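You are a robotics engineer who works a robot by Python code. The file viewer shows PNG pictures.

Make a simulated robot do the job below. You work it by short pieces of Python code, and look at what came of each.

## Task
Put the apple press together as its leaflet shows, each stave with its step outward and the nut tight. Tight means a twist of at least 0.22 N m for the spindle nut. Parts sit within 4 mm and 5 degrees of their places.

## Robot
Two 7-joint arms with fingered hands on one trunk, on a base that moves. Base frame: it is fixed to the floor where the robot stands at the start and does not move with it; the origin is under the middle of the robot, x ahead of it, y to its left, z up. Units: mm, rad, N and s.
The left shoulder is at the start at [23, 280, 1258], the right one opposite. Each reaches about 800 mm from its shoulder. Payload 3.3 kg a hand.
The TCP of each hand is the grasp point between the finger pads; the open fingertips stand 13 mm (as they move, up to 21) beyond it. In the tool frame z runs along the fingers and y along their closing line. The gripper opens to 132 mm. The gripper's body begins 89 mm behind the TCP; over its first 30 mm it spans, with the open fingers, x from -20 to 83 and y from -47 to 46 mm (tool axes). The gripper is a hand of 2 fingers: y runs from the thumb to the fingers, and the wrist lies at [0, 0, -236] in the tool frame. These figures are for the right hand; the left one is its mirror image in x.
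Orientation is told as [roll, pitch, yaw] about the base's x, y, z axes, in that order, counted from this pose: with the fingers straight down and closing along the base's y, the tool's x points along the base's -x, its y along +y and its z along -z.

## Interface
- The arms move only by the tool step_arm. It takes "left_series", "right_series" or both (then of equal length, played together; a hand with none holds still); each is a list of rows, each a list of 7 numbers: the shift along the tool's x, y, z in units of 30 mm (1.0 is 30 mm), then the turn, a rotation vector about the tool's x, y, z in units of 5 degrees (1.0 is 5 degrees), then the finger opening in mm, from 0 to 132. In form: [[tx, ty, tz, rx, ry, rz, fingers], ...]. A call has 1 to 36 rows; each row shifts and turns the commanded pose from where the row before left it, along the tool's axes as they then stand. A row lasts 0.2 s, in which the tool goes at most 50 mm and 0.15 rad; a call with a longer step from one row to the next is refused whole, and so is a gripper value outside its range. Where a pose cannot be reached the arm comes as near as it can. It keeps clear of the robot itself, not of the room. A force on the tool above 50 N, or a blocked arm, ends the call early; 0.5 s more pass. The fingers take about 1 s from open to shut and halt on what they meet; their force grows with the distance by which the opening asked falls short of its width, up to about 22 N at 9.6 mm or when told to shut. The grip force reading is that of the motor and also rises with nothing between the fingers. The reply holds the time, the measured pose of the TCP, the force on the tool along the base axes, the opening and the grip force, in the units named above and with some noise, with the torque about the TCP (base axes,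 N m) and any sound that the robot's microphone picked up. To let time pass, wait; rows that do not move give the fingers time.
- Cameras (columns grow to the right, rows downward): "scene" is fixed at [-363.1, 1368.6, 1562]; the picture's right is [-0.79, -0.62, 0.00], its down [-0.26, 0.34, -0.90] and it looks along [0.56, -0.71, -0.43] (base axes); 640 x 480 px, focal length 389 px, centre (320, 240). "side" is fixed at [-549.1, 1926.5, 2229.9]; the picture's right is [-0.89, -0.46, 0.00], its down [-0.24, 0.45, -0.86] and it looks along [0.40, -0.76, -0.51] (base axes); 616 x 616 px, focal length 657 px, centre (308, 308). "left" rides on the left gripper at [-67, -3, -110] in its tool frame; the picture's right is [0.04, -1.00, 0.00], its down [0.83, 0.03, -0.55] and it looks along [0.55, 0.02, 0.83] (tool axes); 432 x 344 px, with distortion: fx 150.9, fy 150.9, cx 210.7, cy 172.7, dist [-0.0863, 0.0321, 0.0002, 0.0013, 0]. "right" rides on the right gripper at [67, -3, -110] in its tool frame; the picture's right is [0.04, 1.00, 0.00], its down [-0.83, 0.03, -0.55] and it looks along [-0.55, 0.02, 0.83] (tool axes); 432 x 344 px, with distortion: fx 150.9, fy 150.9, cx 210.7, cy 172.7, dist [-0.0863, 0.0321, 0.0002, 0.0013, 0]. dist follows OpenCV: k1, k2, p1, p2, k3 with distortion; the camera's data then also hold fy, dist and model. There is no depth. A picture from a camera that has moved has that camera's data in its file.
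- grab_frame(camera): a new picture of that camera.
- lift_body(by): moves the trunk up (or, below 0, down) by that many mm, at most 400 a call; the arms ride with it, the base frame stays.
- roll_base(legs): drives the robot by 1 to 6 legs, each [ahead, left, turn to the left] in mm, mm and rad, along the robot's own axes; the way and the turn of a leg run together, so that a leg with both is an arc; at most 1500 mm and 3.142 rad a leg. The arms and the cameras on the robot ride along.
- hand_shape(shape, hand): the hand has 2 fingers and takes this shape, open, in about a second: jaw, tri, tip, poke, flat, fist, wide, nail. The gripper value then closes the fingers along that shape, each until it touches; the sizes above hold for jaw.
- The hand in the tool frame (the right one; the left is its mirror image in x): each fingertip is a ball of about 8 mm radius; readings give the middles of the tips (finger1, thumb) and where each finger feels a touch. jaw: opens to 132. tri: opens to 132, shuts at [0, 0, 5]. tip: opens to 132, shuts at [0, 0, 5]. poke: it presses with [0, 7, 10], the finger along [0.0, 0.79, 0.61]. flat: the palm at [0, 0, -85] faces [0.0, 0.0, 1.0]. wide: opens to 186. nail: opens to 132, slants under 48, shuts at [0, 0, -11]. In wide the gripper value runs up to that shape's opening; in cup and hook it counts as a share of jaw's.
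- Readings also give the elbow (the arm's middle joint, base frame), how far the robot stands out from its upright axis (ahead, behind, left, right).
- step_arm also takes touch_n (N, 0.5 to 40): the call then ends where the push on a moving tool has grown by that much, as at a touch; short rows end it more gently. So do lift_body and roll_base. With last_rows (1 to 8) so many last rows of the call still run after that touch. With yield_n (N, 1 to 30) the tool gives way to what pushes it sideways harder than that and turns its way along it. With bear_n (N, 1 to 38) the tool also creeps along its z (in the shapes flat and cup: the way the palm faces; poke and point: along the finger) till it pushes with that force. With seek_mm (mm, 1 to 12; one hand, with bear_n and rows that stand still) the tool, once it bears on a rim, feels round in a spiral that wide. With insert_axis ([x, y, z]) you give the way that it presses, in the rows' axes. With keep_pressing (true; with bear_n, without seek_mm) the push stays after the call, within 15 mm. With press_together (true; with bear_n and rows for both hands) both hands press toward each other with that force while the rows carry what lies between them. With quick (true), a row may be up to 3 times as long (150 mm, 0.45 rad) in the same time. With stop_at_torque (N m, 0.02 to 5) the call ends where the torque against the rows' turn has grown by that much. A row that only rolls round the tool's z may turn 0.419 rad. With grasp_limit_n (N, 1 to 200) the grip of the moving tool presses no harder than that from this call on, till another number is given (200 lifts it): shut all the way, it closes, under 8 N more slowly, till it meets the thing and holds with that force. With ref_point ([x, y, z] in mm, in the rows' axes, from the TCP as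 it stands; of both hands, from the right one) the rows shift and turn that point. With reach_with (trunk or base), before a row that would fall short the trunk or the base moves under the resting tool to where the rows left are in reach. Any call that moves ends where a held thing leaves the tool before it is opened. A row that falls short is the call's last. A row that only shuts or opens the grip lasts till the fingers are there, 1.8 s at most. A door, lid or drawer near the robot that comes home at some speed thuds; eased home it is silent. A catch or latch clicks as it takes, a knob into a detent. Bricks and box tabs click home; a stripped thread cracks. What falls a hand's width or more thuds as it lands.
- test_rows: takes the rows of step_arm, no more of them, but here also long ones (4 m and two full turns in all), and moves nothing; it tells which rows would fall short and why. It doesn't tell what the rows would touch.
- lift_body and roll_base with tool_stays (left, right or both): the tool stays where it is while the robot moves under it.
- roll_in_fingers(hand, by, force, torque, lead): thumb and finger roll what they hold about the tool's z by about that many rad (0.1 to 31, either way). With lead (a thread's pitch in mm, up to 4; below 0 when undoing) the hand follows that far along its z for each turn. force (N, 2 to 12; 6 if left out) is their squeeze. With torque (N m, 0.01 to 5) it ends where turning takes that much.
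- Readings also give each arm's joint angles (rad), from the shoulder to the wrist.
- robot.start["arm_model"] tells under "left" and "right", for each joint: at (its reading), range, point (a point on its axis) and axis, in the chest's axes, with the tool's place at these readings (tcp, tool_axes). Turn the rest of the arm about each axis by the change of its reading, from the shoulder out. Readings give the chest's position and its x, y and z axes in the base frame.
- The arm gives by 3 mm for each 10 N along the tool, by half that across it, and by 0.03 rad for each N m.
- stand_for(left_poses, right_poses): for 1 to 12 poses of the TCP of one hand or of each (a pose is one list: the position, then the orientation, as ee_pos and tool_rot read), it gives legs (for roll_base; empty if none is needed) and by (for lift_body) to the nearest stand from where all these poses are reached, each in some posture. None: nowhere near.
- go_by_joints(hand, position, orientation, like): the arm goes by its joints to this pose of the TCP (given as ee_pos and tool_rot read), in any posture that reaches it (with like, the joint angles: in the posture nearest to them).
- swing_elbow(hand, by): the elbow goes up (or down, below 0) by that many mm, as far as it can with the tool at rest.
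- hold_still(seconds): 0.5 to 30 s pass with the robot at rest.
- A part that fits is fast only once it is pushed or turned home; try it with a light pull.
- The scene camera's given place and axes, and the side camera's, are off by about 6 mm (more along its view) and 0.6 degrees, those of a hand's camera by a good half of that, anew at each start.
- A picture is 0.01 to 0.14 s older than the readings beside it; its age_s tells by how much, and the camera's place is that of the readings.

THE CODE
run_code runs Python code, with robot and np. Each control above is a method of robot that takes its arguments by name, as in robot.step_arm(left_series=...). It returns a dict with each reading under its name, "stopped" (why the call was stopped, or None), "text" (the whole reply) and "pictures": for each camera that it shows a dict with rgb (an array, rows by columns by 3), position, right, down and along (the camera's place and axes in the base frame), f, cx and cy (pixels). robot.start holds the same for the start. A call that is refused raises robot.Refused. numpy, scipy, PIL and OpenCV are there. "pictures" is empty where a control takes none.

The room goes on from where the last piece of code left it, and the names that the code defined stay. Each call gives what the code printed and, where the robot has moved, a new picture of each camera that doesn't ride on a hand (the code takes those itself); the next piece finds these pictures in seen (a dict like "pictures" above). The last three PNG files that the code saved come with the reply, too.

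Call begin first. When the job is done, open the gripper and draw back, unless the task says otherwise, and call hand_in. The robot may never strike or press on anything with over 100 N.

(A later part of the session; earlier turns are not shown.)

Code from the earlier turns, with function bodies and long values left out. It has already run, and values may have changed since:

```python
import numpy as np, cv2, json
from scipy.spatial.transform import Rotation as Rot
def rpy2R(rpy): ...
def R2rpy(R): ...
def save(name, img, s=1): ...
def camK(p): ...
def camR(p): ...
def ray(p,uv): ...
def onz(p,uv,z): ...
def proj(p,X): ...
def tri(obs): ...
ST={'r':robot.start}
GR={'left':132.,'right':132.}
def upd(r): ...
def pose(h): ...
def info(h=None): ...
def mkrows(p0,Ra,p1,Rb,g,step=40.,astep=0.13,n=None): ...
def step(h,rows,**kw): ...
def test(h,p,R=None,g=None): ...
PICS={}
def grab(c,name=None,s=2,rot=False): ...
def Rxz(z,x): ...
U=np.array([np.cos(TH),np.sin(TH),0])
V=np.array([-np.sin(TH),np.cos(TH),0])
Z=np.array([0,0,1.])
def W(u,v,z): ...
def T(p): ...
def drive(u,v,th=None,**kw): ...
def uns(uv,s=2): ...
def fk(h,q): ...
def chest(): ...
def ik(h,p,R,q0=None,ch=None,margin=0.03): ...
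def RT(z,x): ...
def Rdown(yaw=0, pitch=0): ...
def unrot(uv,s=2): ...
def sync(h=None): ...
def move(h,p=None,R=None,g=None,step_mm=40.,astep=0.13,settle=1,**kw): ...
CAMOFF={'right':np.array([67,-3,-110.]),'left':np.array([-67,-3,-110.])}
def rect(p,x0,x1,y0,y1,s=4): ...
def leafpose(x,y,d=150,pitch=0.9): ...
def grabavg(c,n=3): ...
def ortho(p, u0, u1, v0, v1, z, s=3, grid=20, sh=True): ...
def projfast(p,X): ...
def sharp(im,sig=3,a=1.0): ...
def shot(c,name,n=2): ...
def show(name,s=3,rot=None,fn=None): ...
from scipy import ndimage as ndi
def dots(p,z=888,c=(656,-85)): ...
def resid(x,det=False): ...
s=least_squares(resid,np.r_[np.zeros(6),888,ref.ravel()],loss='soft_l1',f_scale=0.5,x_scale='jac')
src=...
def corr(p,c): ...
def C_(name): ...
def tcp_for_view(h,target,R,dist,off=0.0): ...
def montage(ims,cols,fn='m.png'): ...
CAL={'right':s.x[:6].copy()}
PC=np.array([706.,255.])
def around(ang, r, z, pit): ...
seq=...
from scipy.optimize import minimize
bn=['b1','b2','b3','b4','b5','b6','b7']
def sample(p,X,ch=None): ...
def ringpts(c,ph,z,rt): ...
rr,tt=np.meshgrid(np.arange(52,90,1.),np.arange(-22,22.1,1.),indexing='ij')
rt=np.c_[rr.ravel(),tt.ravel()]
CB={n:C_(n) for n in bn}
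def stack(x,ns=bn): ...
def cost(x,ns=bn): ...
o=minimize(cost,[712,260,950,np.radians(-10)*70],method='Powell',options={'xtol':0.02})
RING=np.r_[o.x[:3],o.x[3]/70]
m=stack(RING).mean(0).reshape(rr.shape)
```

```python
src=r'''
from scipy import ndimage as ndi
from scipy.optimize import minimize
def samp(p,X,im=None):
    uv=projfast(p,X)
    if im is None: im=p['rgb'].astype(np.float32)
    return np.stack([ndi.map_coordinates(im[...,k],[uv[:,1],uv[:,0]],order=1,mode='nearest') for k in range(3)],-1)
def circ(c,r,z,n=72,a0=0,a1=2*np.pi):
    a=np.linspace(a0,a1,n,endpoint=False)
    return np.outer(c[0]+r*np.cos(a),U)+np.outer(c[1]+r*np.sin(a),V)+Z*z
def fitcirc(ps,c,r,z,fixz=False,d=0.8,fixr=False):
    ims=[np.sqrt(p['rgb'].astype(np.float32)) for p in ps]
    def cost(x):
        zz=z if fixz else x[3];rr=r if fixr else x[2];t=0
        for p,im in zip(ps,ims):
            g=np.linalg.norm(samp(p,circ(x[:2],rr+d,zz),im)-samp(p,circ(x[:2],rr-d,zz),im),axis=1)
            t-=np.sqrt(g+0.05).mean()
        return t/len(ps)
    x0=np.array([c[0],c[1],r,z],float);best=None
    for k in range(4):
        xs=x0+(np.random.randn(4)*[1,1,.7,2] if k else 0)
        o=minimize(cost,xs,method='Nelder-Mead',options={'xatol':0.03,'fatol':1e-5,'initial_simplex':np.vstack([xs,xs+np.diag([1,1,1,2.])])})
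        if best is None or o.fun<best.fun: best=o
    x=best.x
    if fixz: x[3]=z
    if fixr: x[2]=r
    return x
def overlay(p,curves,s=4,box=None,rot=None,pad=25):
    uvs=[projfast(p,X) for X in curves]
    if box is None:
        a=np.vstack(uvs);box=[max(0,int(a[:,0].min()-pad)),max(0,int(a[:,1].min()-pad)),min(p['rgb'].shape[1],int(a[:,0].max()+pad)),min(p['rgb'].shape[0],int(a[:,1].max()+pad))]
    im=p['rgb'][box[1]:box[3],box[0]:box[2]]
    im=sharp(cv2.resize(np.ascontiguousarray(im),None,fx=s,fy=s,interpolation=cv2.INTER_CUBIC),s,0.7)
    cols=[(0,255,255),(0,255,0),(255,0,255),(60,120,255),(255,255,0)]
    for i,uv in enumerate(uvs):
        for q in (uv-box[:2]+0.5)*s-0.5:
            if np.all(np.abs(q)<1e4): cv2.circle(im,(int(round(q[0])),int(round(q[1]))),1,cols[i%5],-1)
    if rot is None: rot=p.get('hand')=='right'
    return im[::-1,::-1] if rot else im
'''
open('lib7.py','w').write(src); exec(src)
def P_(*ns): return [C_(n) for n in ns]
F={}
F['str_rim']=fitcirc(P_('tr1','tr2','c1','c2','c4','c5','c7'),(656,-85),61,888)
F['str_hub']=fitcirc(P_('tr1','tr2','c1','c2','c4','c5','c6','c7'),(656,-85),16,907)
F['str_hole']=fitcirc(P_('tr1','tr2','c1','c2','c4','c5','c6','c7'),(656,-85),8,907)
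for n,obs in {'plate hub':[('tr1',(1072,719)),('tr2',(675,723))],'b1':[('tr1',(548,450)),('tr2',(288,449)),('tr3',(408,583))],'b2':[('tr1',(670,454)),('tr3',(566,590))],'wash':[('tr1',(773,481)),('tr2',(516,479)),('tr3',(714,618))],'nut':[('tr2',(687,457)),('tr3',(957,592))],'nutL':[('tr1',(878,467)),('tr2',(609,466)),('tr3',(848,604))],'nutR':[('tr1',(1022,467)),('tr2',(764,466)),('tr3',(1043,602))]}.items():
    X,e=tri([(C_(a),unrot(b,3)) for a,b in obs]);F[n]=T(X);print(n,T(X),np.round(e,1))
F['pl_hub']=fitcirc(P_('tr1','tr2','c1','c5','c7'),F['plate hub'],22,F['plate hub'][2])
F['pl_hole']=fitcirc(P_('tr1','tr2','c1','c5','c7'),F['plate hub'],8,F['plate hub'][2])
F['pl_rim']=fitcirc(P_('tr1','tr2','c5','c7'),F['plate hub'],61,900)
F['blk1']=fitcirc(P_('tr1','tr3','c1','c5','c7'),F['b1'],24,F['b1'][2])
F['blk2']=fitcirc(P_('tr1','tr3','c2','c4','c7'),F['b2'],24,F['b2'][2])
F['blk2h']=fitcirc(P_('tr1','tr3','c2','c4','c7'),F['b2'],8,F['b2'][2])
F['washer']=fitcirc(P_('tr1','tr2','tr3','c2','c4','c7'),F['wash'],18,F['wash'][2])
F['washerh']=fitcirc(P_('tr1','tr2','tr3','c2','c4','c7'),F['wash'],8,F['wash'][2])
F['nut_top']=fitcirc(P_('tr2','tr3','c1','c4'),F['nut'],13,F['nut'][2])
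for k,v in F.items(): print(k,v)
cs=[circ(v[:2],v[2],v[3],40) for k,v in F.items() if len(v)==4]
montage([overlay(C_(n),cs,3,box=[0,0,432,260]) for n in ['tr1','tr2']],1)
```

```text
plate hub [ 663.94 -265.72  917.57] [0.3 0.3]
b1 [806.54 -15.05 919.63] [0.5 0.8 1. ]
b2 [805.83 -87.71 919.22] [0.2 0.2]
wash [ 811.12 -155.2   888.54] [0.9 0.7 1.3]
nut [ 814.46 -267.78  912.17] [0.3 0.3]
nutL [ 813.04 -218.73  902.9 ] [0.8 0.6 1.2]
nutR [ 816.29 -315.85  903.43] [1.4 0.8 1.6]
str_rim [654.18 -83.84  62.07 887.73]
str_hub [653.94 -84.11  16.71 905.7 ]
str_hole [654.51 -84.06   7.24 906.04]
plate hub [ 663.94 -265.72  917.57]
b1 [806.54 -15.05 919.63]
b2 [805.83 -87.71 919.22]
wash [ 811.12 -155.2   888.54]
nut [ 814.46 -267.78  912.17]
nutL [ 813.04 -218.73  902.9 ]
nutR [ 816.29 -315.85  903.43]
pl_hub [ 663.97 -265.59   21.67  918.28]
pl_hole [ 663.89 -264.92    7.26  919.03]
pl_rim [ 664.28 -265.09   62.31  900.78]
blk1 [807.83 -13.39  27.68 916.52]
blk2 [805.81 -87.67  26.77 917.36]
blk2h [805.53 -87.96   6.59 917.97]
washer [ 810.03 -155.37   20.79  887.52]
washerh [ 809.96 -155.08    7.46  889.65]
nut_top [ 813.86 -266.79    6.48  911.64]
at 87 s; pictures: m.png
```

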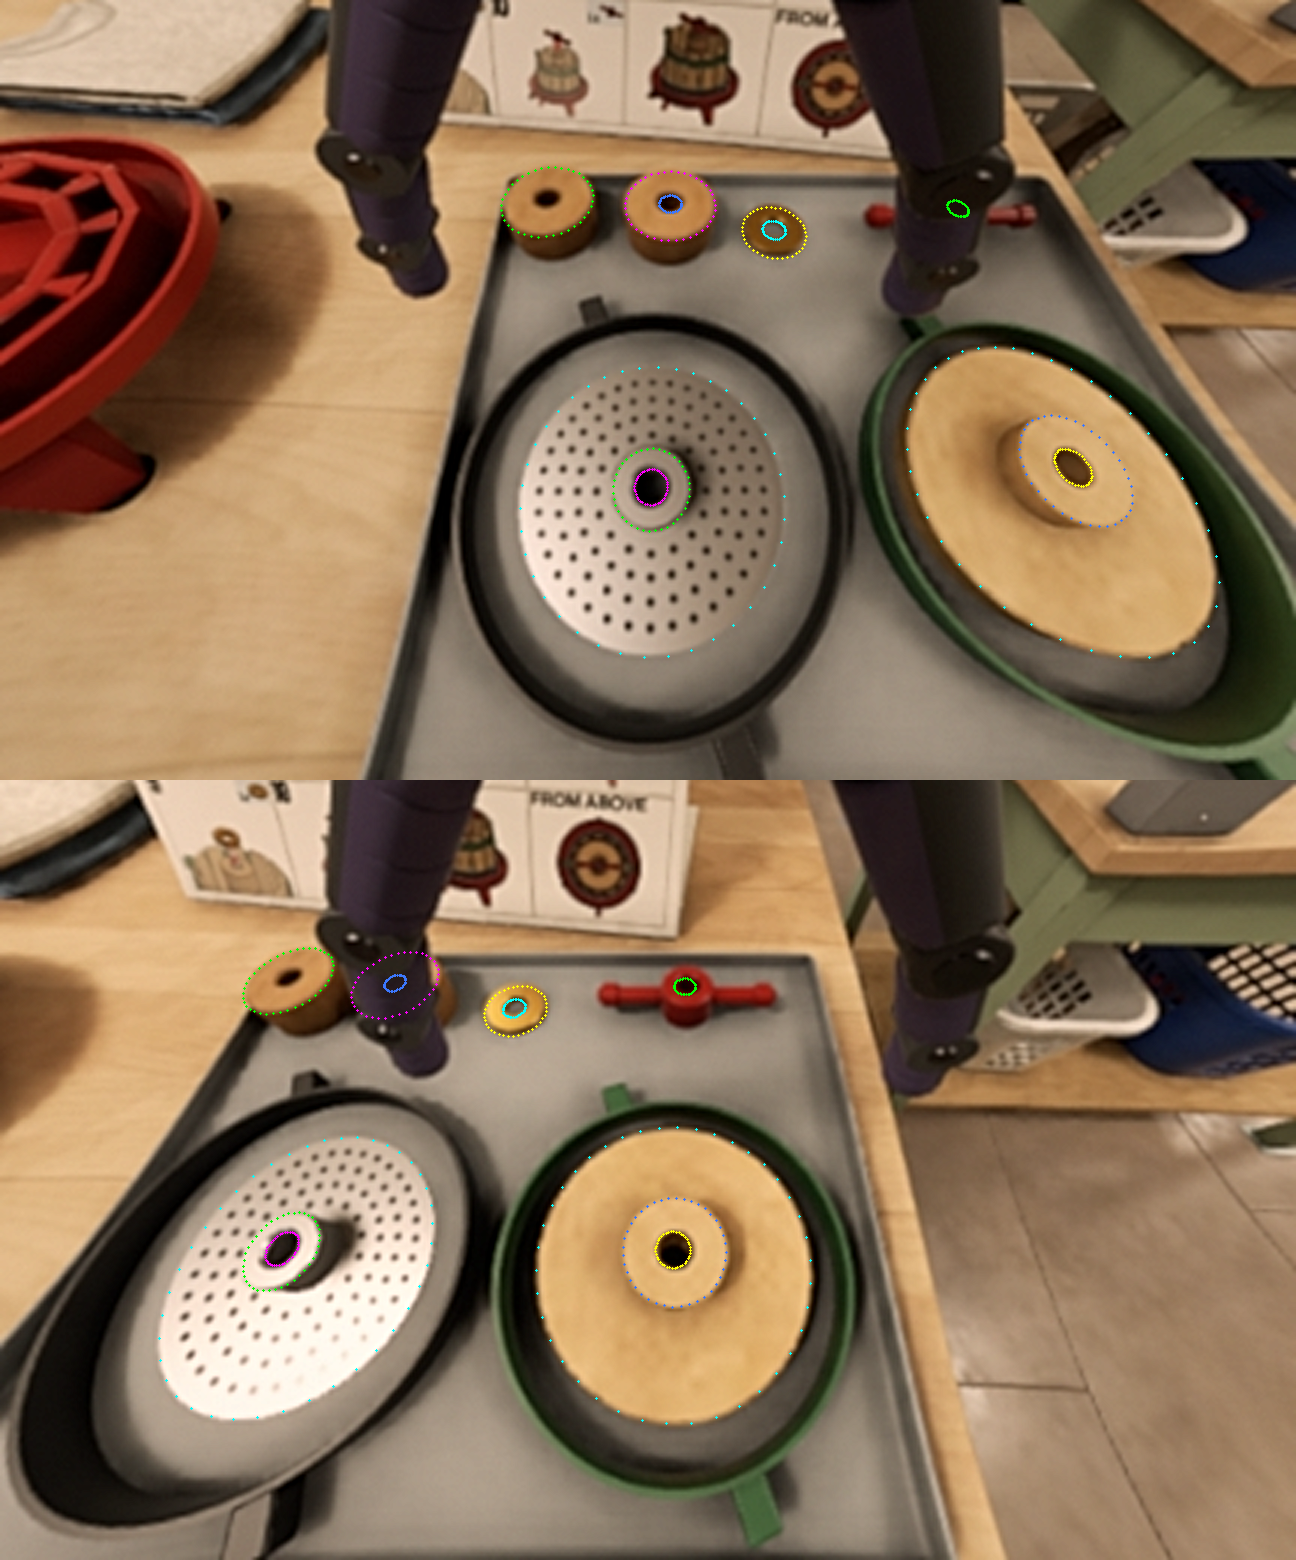

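```python
src=r'''
def tcp_from_tip(p,R): return np.array(p)-R@np.array([0,0,5.])
def tipmid(h):
    p,R=pose(h);return p+R@np.array([0,0,5.])
def goto(h,p,R=None,g=None,tol=0.4,**kw):
    """move, then correct once or twice for a fine pose"""
    if R is None: R=pose(h)[1]
    r=move(h,p,R,g,settle=3,**kw)
    for i in range(2):
        if r['stopped']: break
        p0,Ra=pose(h)
        if np.linalg.norm(p0-p)<tol and Rot.from_matrix(Ra.T@R).magnitude()<0.005: break
        if np.linalg.norm(p0-p)>6: break
        r=move(h,p,R,g,settle=3)
    return r
def grip(h,g,n=3,**kw):
    r=step(h,[[0,0,0,0,0,0,g]]*n,**kw)
    print(h,'width',r[h+'_width'],'gf',r[h+'_gripper_force'],'F',r[h+'_contact_force'],'tips',r[h+'_fingertips'],[ (k,v) for k,v in r.items() if 'touch' in k or 'sound' in k or 'feel' in k])
    return r
def safe(h,p,R=None,g=None,fine=False,**kw):
    t=test(h,p,R,g)
    if not t.startswith('every'): raise RuntimeError(t[:500])
    r=(goto if fine else move)(h,p,R,g,**kw)
    if r['stopped'] and not kw.get('touch_n'): raise RuntimeError('stopped '+str(r['stopped']))
    return r
def meanF(h,s=0.6):
    r=upd(robot.hold_still(seconds=s));return T(r[h+'_mean force'])
'''
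open('lib8.py','w').write(src); exec(src)
RH=Rdown(0,0.5)
safe('right',W(600,100,1040),Rdown(0,0.3))
safe('right',tcp_from_tip(W(654.1,-84,950),RH),RH,g=60,fine=True)
print(T(tipmid('right')));info('right')
shot('right','g1')
print(fitcirc(P_('g1'),(654,-84),62,887.7,fixz=True),fitcirc(P_('g1'),(654,-84),16.7,905.8,fixz=True))
p,R=pose('right');tips=[p+R@np.array(t) for t in ST['r']['right_fingertips']]
def ballc(p,c,r=8):
    d=c-p['position'];d/=np.linalg.norm(d);a=np.cross(d,[0,0,1]);a/=np.linalg.norm(a);b=np.cross(d,a)
    t=np.linspace(0,2*np.pi,24,endpoint=False);return c+r*(np.outer(np.cos(t),a)+np.outer(np.sin(t),b))
q=C_('g1')
save('m.png',overlay(q,[circ((654.1,-84),62,887.7),circ((654.1,-84),16.7,905.8)]+[ballc(q,t) for t in tips],6))
```

```text
SHORT [0.17 5.04 2.7 ] 0.005
[652.81 -84.35 951.62]
right pos [653.4, 56.7, 956.0] rot [0.009, -0.503, 0.217] F [0.2, 0.2, -0.8] M [-0.04, 0.05, -0.06] w 59.4 gf 0.0 q [2.093, 1.504, -2.25, 1.808, -0.906, -0.138, 0.248]
t 93.0 base [141.3, 484.9, 0.208] chest [146.2, 487.5, 1256.2] stopped None
[653.71 -83.16  61.67 887.7 ] [654.12 -83.84  17.47 905.8 ]
at 93 s; pictures: scene, side, m.png
```

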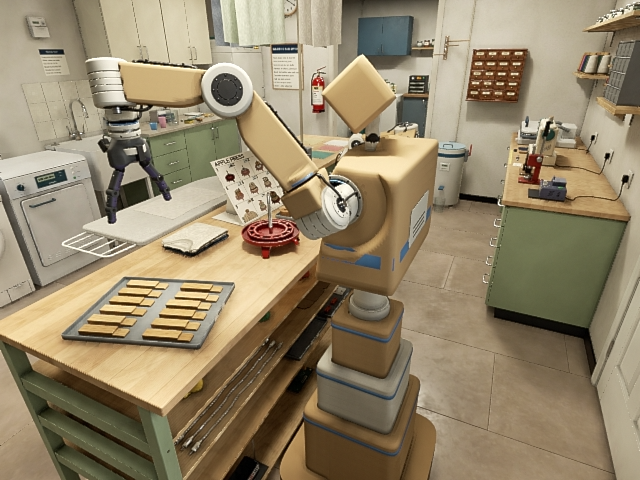

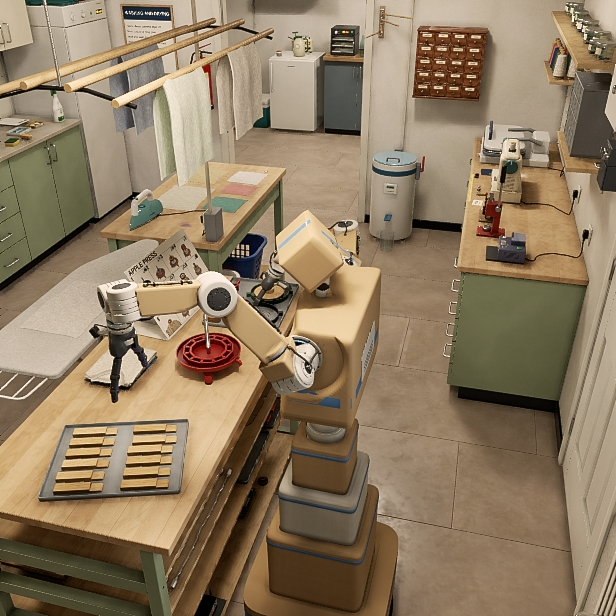

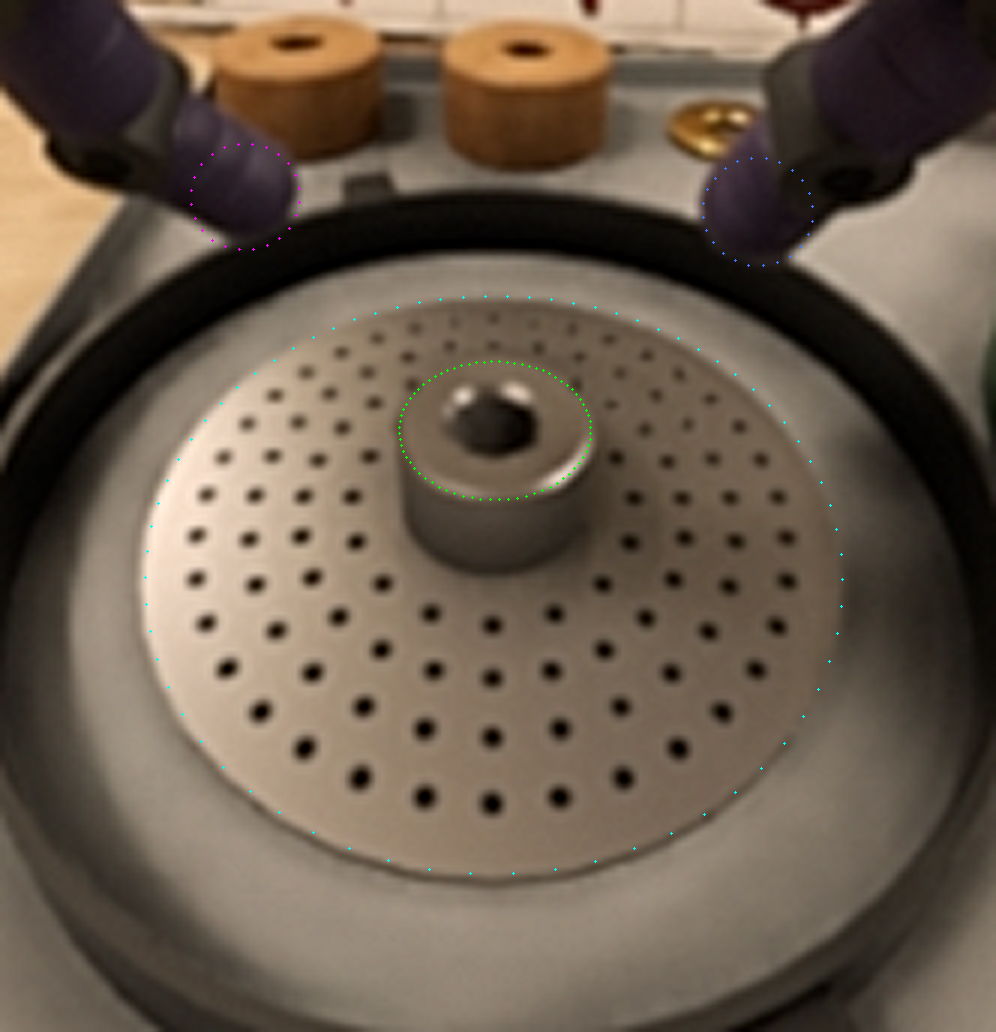

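```python
def rel(h,d,g=None,n=1,settle=0,**kw):
    p,R=pose(h);g=GR[h] if g is None else g
    return step(h,mkrows(p,R,p+W(*d),R,g,n=n)+[[0,0,0,0,0,0,g]]*settle,**kw)
def pr(tag): print(tag,ST['r']['time_s'],T(tipmid('right')),ST['r']['right_tool_rot'],T(ST['r']['chest position']))
for i in range(3): upd(robot.hold_still(seconds=0.5));pr('hold')
rel('right',(0,0,0));pr('zero')
rel('right',(0,0,0));pr('zero')
rel('right',(1,0,0));pr('+1u')
upd(robot.hold_still(seconds=0.5));pr('hold')
rel('right',(0,0,-1));pr('-1z')
upd(robot.hold_still(seconds=0.5));pr('hold')
rel('right',(0,0,-20),n=2);pr('-20z')
for i in range(3): upd(robot.hold_still(seconds=0.5));pr('hold')
rel('right',(0,0,20),n=2);pr('+20z')
rel('right',(0,0,0));pr('zero')
for i in range(2): upd(robot.hold_still(seconds=0.5));pr('hold')
```

```text
hold 93.5 [652.81 -84.35 951.62] [0.009, -0.503, 0.217] [ 246.99  444.86 1256.2 ]
hold 94.0 [652.81 -84.35 951.62] [0.009, -0.503, 0.217] [ 246.99  444.86 1256.2 ]
hold 94.5 [652.81 -84.35 951.62] [0.009, -0.503, 0.217] [ 246.99  444.86 1256.2 ]
zero 94.8 [652.81 -84.35 951.62] [0.009, -0.503, 0.217] [ 246.99  444.86 1256.2 ]
zero 95.1 [652.81 -84.35 951.62] [0.009, -0.503, 0.217] [ 246.99  444.86 1256.2 ]
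+1u 95.6 [654.95 -85.33 951.72] [0.009, -0.503, 0.217] [ 247.11  444.94 1256.2 ]
hold 96.1 [654.85 -85.31 951.82] [0.009, -0.503, 0.217] [ 246.99  444.86 1256.2 ]
-1z 96.8 [656.08 -85.78 951.12] [0.009, -0.503, 0.217] [ 247.01  444.96 1256.2 ]
hold 97.3 [656.08 -85.78 951.22] [0.009, -0.503, 0.217] [ 246.99  444.86 1256.2 ]
-20z 98.0 [653.28 -87.32 931.22] [0.009, -0.502, 0.217] [ 247.18  444.82 1256.2 ]
hold 98.5 [653.29 -87.32 931.52] [0.009, -0.503, 0.217] [ 247.09  444.84 1256.2 ]
hold 99.0 [653.29 -87.32 931.52] [0.009, -0.503, 0.217] [ 246.99  444.86 1256.2 ]
hold 99.5 [653.29 -87.32 931.52] [0.009, -0.503, 0.217] [ 246.99  444.86 1256.2 ]
+20z 100.3 [652.89 -84.47 950.92] [0.009, -0.503, 0.217] [ 246.91  444.98 1256.2 ]
zero 100.6 [653.16 -84.63 950.62] [0.009, -0.503, 0.217] [ 247.09  444.84 1256.2 ]
hold 101.1 [653.06 -84.61 950.62] [0.009, -0.503, 0.217] [ 246.99  444.86 1256.2 ]
hold 101.6 [653.16 -84.63 950.62] [0.009, -0.503, 0.217] [ 246.99  444.86 1256.2 ]
at 102 s; pictures: scene, side
```

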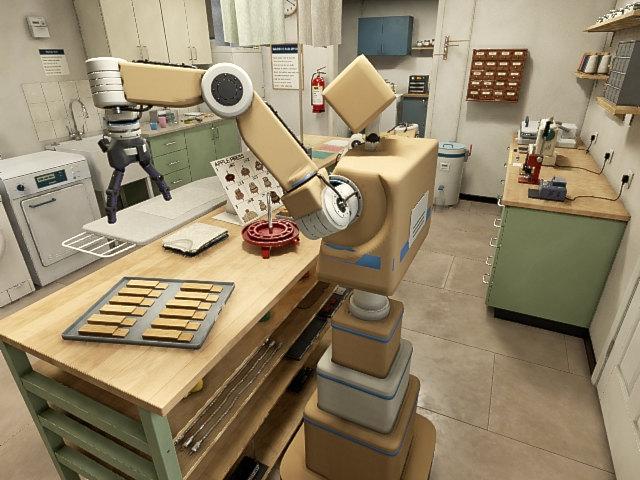

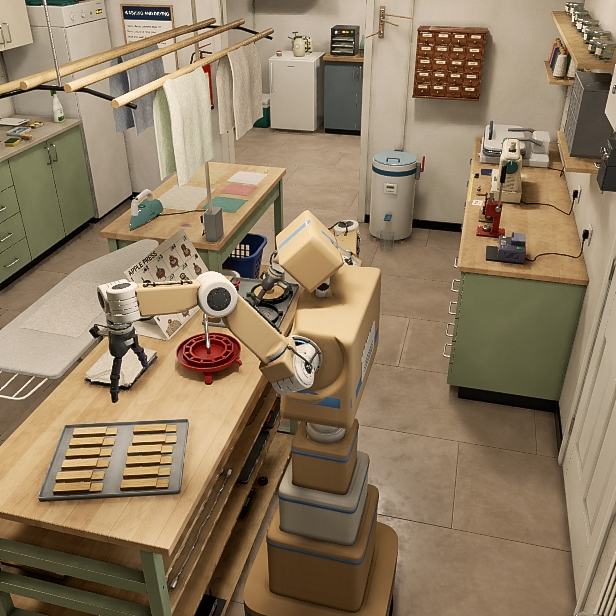

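```python
src=r'''
def rel(h,d,g=None,n=1,settle=0,**kw):
    p,R=pose(h);g=GR[h] if g is None else g
    return step(h,mkrows(p,R,p+W(*d),R,g,n=n)+[[0,0,0,0,0,0,g]]*settle,**kw)
def refine(h,p,R,tol=0.6,atol=0.006,it=7,gain=0.65,wz=1.0,off=None,**kw):
    r=ST['r'];off=np.zeros(3) if off is None else np.array(off)
    for i in range(it):
        p0,Ra=pose(h);e=(np.array(p)+R@off)-(p0+Ra@off);rv=Rot.from_matrix(Ra.T@R).as_rotvec()
        if np.linalg.norm(e*[1,1,wz])<tol and np.linalg.norm(rv)<atol: break
        if np.linalg.norm(e)>8: break
        Rb=Ra@Rot.from_rotvec(rv*(gain if np.linalg.norm(rv)>atol*0.6 else 0)).as_matrix()
        r=step(h,mkrows(p0,Ra,p0+Ra@off+e*gain-Rb@off,Rb,GR[h])+[[0,0,0,0,0,0,GR[h]]],**kw)
        if r['stopped']: break
    return r
def goto(h,p,R=None,g=None,tol=0.6,wz=1.0,off=None,**kw):
    if R is None: R=pose(h)[1]
    r=move(h,p,R,g,settle=2,**kw)
    if r['stopped']: return r
    return refine(h,p,R,tol,wz=wz,off=off)
'''
open('lib9.py','w').write(src); exec(src)
goto('right',tcp_from_tip(W(654,-83.8,915),RH),RH);pr('a')
goto('right',tcp_from_tip(W(654,-83.8,898.5),RH),RH,step_mm=8);pr('b');info('right')
r=grip('right',0,n=4);pr('c')
print(r['text'])
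shot('right','g2');show('g2')
```

```text
a 106.7 [652.32 -81.94 914.92] [0.001, -0.502, 0.213] [ 246.99  444.86 1256.2 ]
b 110.6 [654.52 -83.54 898.51] [0.001, -0.5, 0.215] [ 247.11  444.94 1255.7 ]
right pos [654.9, 57.9, 902.9] rot [0.001, -0.5, 0.215] F [0.2, -0.4, 0.1] M [0.0, -0.07, 0.02] w 59.4 gf 0.0 q [1.831, 1.456, -2.22, 1.756, -0.679, -0.173, 0.225]
t 110.6 base [141.3, 484.9, 0.208] chest [146.2, 487.5, 1255.7] stopped None
right width 28.6 gf 22.2 F [-0.2, 0.5, -0.4] tips [[0.1, 23.4, 5.7], [-0.1, -19.4, 4.5]] [('right_touch', [[0.4, 17.9, 3.7], [-0.6, -14.7, 5.8]])]
c 112.8 [653.05 -85.57 898.21] [0.001, -0.5, 0.215] [ 247.28  444.8  1255.7 ]
time_s: 112.8
left_ee_pos: [447.0, 974.0, 1258.3]
left_tool_rot: [0.001, 0.002, 0.212]
left_contact_force: [-1.1, 0.1, 0.2]
left_mean force: [-0.01, -0.08, -0.16]
left_moment: [0.02, 0.04, -0.03]
left_width: 131.7
left_gripper_force: 0.0
left_shape: jaw
left_fingertips: [[0.2, 74.2, 5.0], [0.4, -75.2, 4.9]]
left_joint angles: [2.628, 0.15, 2.473, 1.107, 1.381, 1.354, -0.848]
left_elbow: [248.0, 856.4, 1494.1]
right_ee_pos: [653.9, 55.6, 902.6]
right_tool_rot: [0.001, -0.5, 0.215]
right_contact_force: [-0.2, 0.5, -0.4]
right_mean force: [0.02, 0.02, 0.12]
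right_moment: [0.01, 0.01, -0.02]
right_width: 28.6
right_gripper_force: 22.2
right_shape: jaw
right_fingertips: [[0.1, 23.4, 5.7], [-0.1, -19.4, 4.5]]
right_touch: [[0.4, 17.9, 3.7], [-0.6, -14.7, 5.8]]
right_joint angles: [1.829, 1.456, -2.22, 1.756, -0.677, -0.171, 0.223]
right_elbow: [337.7, -47.0, 1251.9]
right joints allow a turn about the tool's z of: [2.793, -3.142]
trunk travel left (down, up): [-538.0, 223.0]
robot x, y, heading: [141.3, 484.9, 0.208]
stands out: [493.0, 298.0, 510.0, 627.0]
chest position: [146.4, 487.4, 1255.7]
chest axes: [[0.9775, 0.2105, -0.0155], [-0.2105, 0.9776, 0.0011], [0.0154, 0.0022, 0.9999]]
at 113 s; pictures: scene, side, g2.png
```

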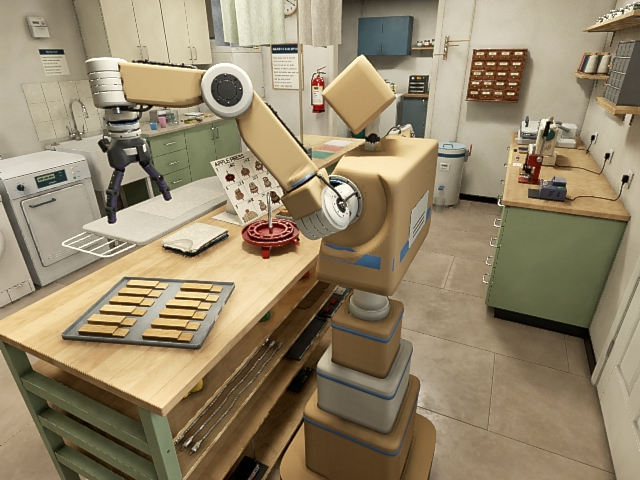

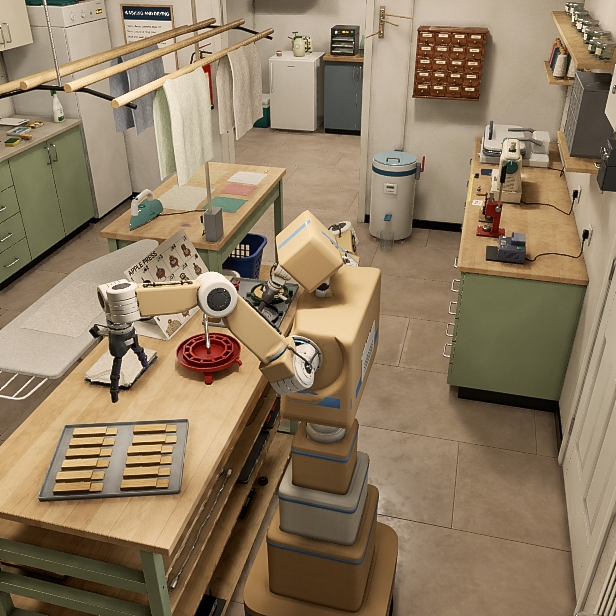

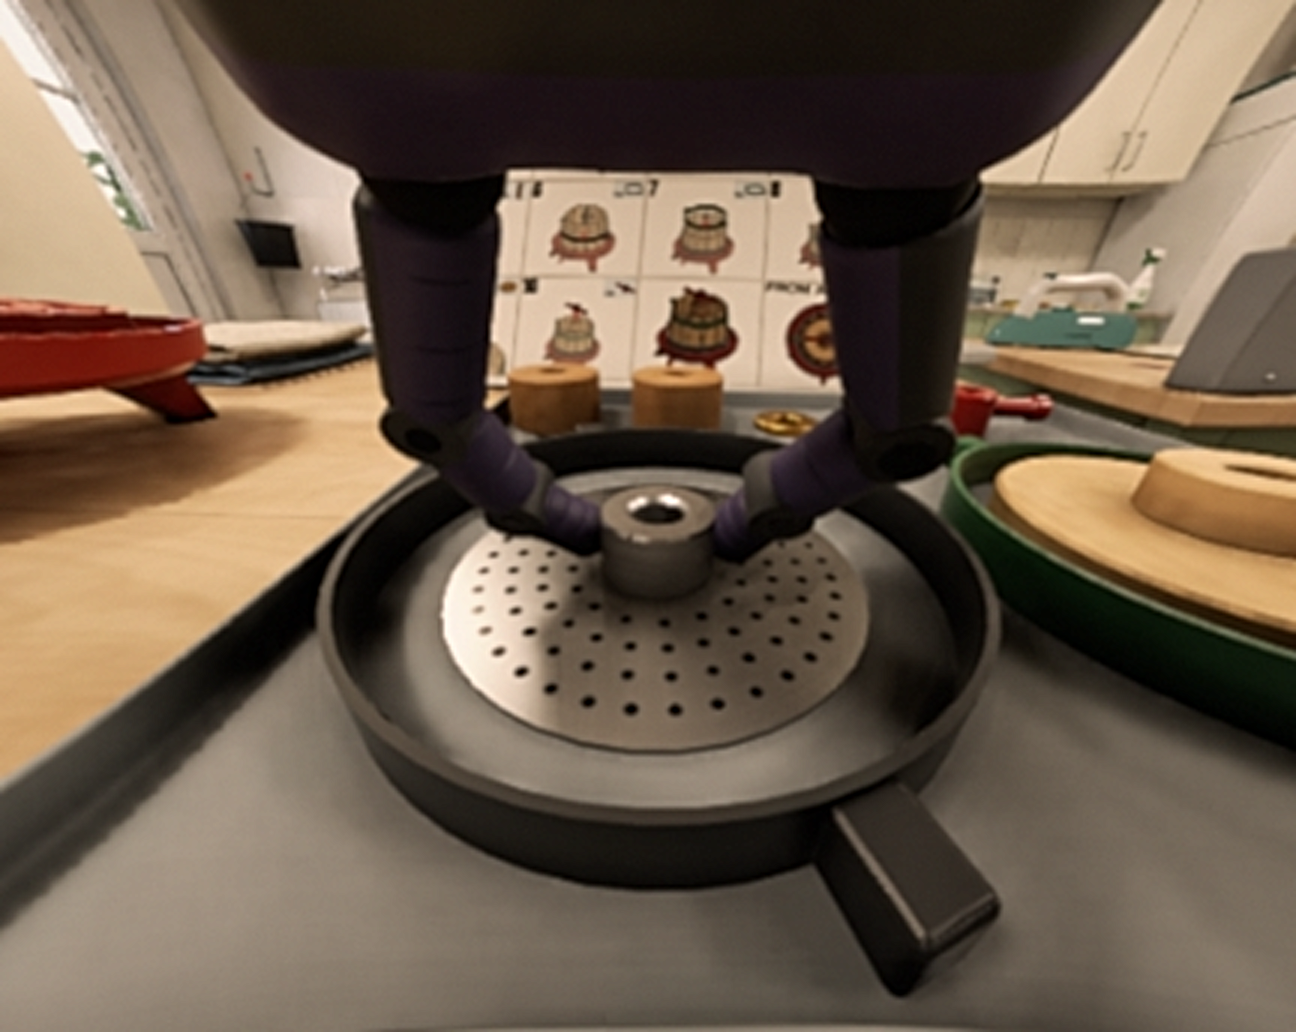

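```python
rel('right',(0,0,12),n=3);rel('right',(0,0,50),n=4,settle=2)
print(meanF('right'),ST['r']['right_fingertips'],ST['r'].get('right_touch'))
shot('right','g3')
src=r'''
def fit3(p,feats,x0,prior=None,d=0.7):
    """feats: list of (radius, height, a0, a1) circles about an axis; x = centre (table coords) + tilt about u, v"""
    ps=p if isinstance(p,list) else [p]
    ims=[np.sqrt(q['rgb'].astype(np.float32)) for q in ps]
    def pts(x,r,hh,a0,a1,n=72):
        a=np.linspace(a0,a1,n,endpoint=False);Rm=Rot.from_rotvec(U*x[3]/60+V*x[4]/60).as_matrix()
        return W(*x[:3])+(np.outer(r*np.cos(a),U)+np.outer(r*np.sin(a),V)+Z*hh)@Rm.T
    def cost(x):
        t=0
        for q,im in zip(ps,ims):
            for r,hh,a0,a1 in feats:
                g=np.linalg.norm(samp(q,pts(x,r+d,hh,a0,a1),im)-samp(q,pts(x,r-d,hh,a0,a1),im),axis=1);t-=np.sqrt(g+0.05).mean()
        if prior is not None: t+=0.01*np.sum(((x-x0)/prior)**2)
        return t
    x0=np.array(x0,float);best=None
    for k in range(5):
        xs=x0+(np.random.randn(5)*0.8 if k else 0)
        o=minimize(cost,xs,method='Nelder-Mead',options={'xatol':0.03,'fatol':1e-5,'initial_simplex':np.vstack([xs,xs+np.eye(5)])})
        if best is None or o.fun<best.fun: best=o
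    x=best.x
    return x,[pts(x,r,hh,a0,a1,48) for r,hh,a0,a1 in feats]
'''
open('lib10.py','w').write(src); exec(src)
tp=2*np.pi
SF=[(62,-18,0.5*np.pi-0.2,1.5*np.pi+0.2),(17.2,0,-1.2,1.2),(7.3,0,0,tp)]
for n in ['g2','g3']:
    p,R=PICS[n]['tool'];tm=T(p+R@[0,0,5.])
    x,cs=fit3(C_(n),SF,np.r_[tm+[0.5,1,7.5],0,0],prior=np.array([2,2,1,2,2]));print(n,x[:3]-tm,x[3:]/60)
save('m.png',overlay(C_('g3'),cs,6))
print(np.abs(PICS['g2']['rgb'].astype(int)-PICS['g3']['rgb']).mean())
montage([cv2.resize(PICS[n]['rgb'][80:200,130:300][::-1,::-1],None,fx=5,fy=5,interpolation=cv2.INTER_CUBIC) for n in ['g2','g3']],2,'m2.png')
```

```text
[-0.23 -0.19 -1.11] [[0.1, 23.4, 5.7], [-0.1, -19.4, 4.5]] [[1.1, 18.7, 4.6], [-1.4, -14.8, 4.6]]
g2 [-1.11  2.18  7.89] [-0.   -0.01]
g3 [-0.75  1.03  6.88] [0.01 0.03]
41.33634348980764
at 116 s; pictures: scene, side, m.png, m2.png
```

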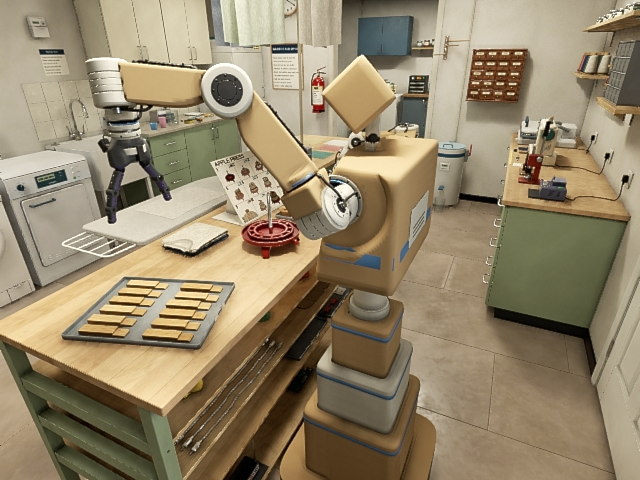

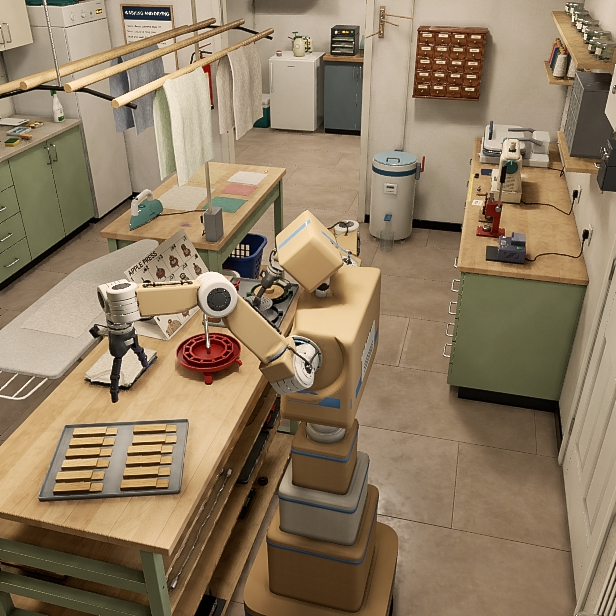

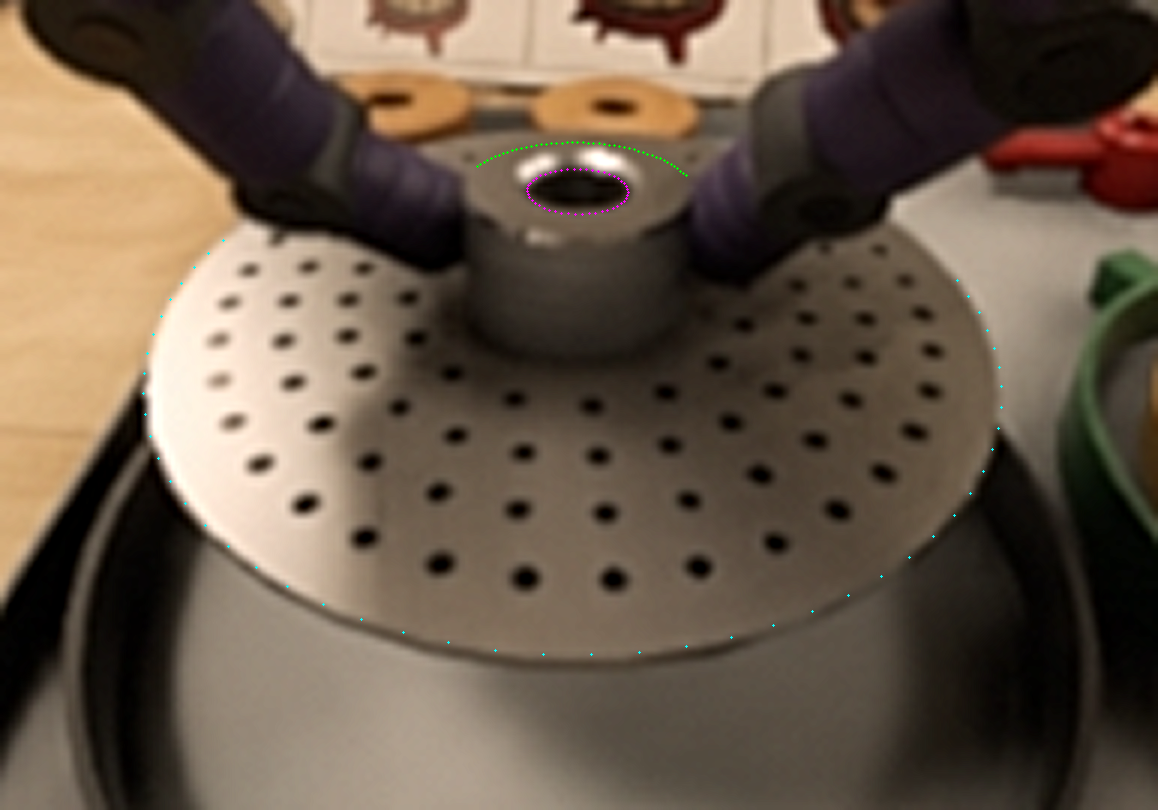

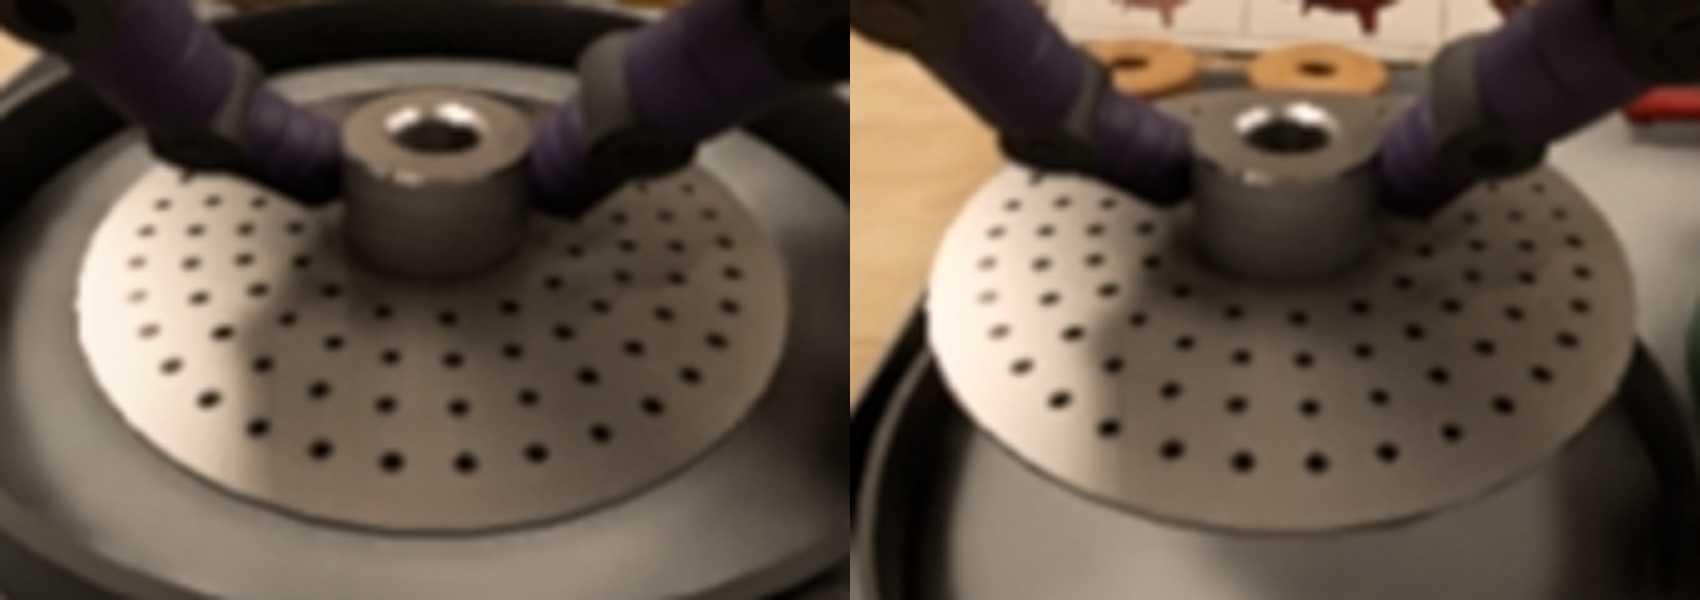

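```python
SP=np.array([712.4,260.5])
OFFS=np.array([-0.5,1.7])
tgt=SP-OFFS
safe('right',tcp_from_tip(W(660,-40,1135),RH),RH)
safe('right',tcp_from_tip(W(712,170,1135),RH),RH,settle=3)
shot('right','g4');show('g4')
safe('right',tcp_from_tip(W(tgt[0],tgt[1],1125),RH),RH,fine=True);pr('above')
shot('right','g5')
def line(c,z0,z1,n=30): return np.array([W(c[0],c[1],z) for z in np.linspace(z0,z1,n)])
montage([overlay(C_(n),[line(SP+[0,6],950,1094),line(SP-[0,6],950,1094),circ(SP,6,1094,12)],4) for n in ['g4','g5']],2)
info('right');print(test('right',tcp_from_tip(W(tgt[0],tgt[1],962),RH),RH))
```

```text
SHORT [-1.37 -1.1  -4.49] 0.006
above 122.7 [ 713.04  258.98 1125.  ] [0.002, -0.497, 0.218] [ 248.96  447.3  1255.8 ]
right pos [638.8, 405.0, 1129.4] rot [0.002, -0.497, 0.218] F [-0.3, -0.6, -1.1] M [0.02, 0.0, 0.0] w 27.3 gf 22.2 q [2.295, 0.403, -1.944, 1.918, -1.227, 0.084, 1.489]
t 122.7 base [141.3, 484.9, 0.208] chest [147.5, 490.2, 1255.8] stopped None
every row is in reach
right fingertips at the last pose, as now bent (base frame): [[637.0, 426.0, 962.0], [646.0, 385.0, 962.0]]
at 123 s; pictures: scene, side, g4.png, m.png
```

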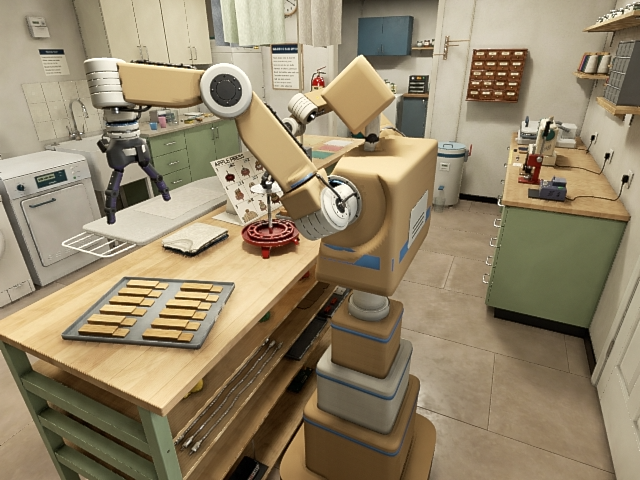

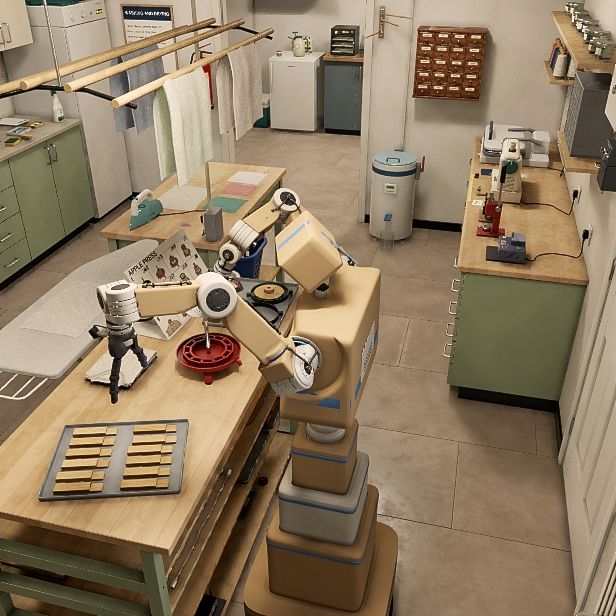

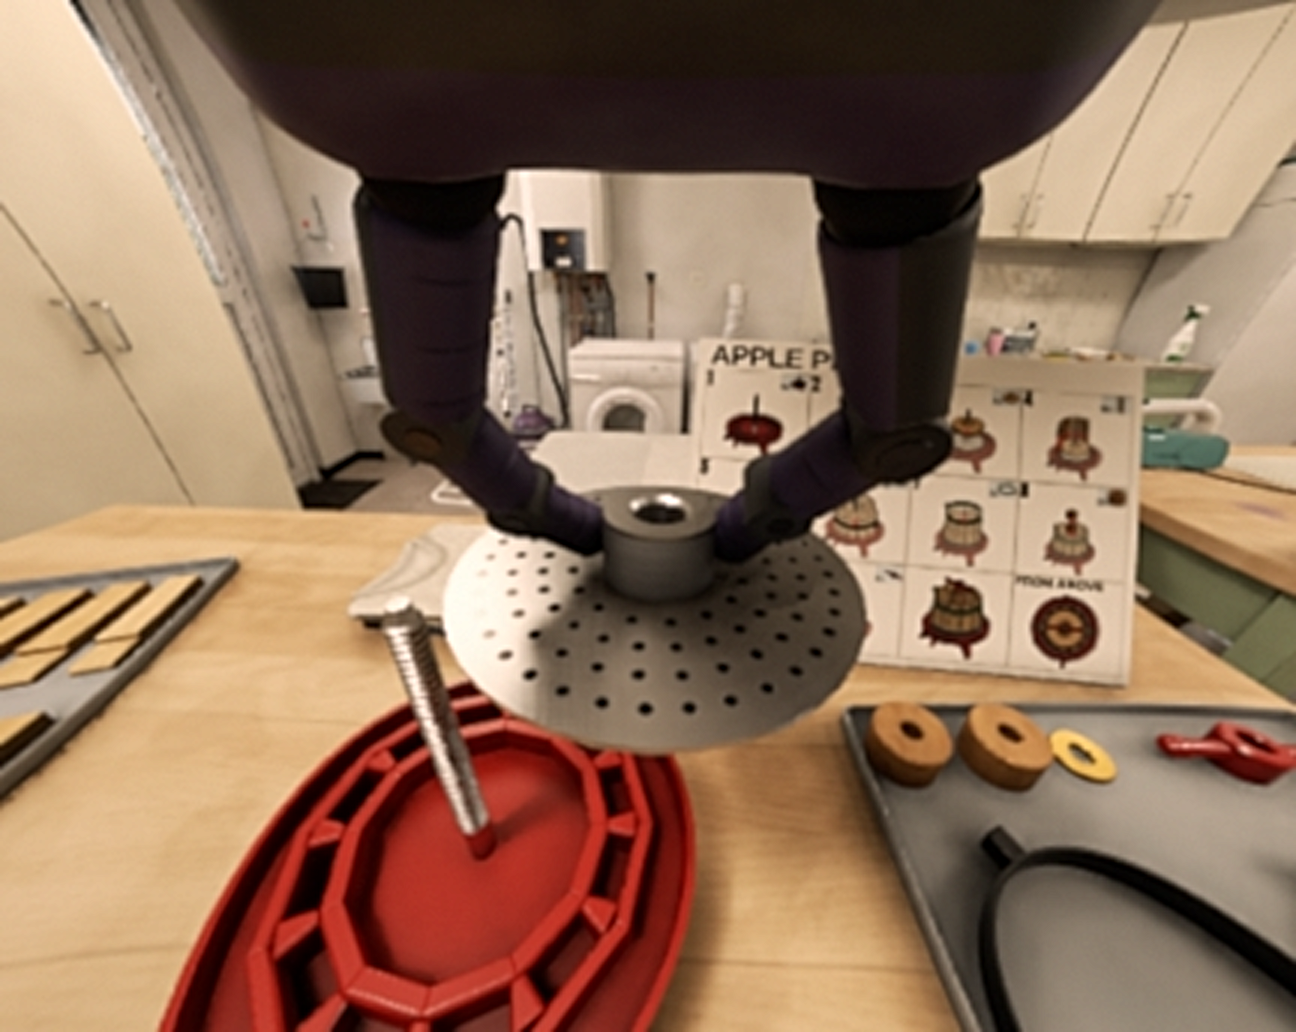

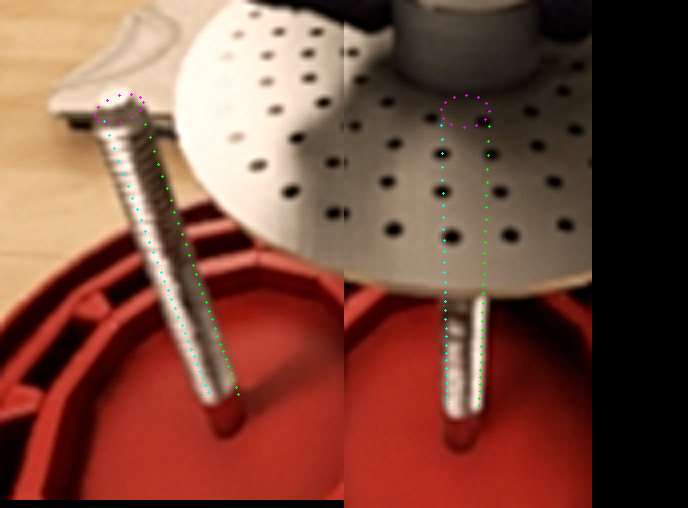

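```python
src=r'''
def descend(h,uv,z1,R,dz=4.,touch=3.,off=(0,0,5.),F0=None,gain=0.6,verbose=True,flat=2.5,kf=0.0,fz=None):
    """lower the point off (tool frame) along the vertical through uv to height z1"""
    off=np.array(off,float);uv=np.array(uv,float)
    if F0 is None: F0=meanF(h)
    for i in range(200):
        p0,Ra=pose(h);c=T(p0+Ra@off)
        if c[2]<=z1+0.4: return 'done',uv
        e=(uv-c[:2])*gain;d=min(dz,c[2]-z1)
        rv=Rot.from_matrix(Ra.T@R).as_rotvec();Rb=Ra@Rot.from_rotvec(rv*(0.5 if np.linalg.norm(rv)>0.008 else 0)).as_matrix()
        g=GR[h]
        r=upd(robot.step_arm(**{h+'_series':mkrows(p0,Ra,p0+Ra@off+W(e[0],e[1],-d)-Rb@off,Rb,g,step=3.)+[[0,0,0,0,0,0,g]]*3},touch_n=touch))
        Fm=T(r.get(h+'_mean force',r[h+'_contact_force']))-F0
        p0,Ra=pose(h);c=T(p0+Ra@off)
        if verbose: print(np.round(c,1),'F',np.round(Fm,1),r['stopped'] or '')
        if r['stopped']: return 'touch',uv
        if Fm[2]>(fz or touch): return 'push',uv
        if np.hypot(*Fm[:2])>0.6: uv=uv+np.clip(kf*Fm[:2],-0.7,0.7)
        if np.hypot(*Fm[:2])>flat: return 'side',uv
    return 'limit',uv
'''
open('lib11.py','w').write(src); exec(src)
F0=meanF('right',1.0);print(F0)
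print(descend('right',tgt,1085,RH,dz=3,touch=2.5,F0=F0,kf=0.3))
shot('right','g6');show('g6')
```

```text
[-0.14 -0.08 -1.86]
[ 713.5  258.9 1122.2] F [0.3 0.2 0.1] 
[ 713.   257.9 1120.9] F [ 0.2  0.3 -0.1] 
[ 711.   257.1 1116.5] F [ 0.1  0.1 -0.1] 
[ 714.   260.3 1112.9] F [0.1 0.6 0.4] 
[ 713.4  260.6 1109.8] F [ 0.3 -0.1  0. ] 
[ 713.5  257.8 1106.6] F [ 0.3 -0.3  0.1] 
[ 712.9  259.  1105.1] F [-0.1 -0.2  0.1] 
[ 713.1  259.2 1100.6] F [-0.   0.2 -0.2] 
[ 712.3  259.4 1097.9] F [0.4 0.  0.2] 
[ 713.5  257.2 1095.9] F [-0.8  0.7  0.5] 
[ 713.3  258.3 1092.4] F [-1.   0.4  0.7] 
[ 711.6  260.2 1088.6] F [0.4 0.1 0. ] 
[ 711.2  258.  1086.4] F [0.2 0.1 0.1] 
[ 712.   260.  1084.1] F [ 0.3 -0.1  0.1] 
('done', array([712.36, 259.11]))
at 141 s; pictures: scene, side, g6.png
```

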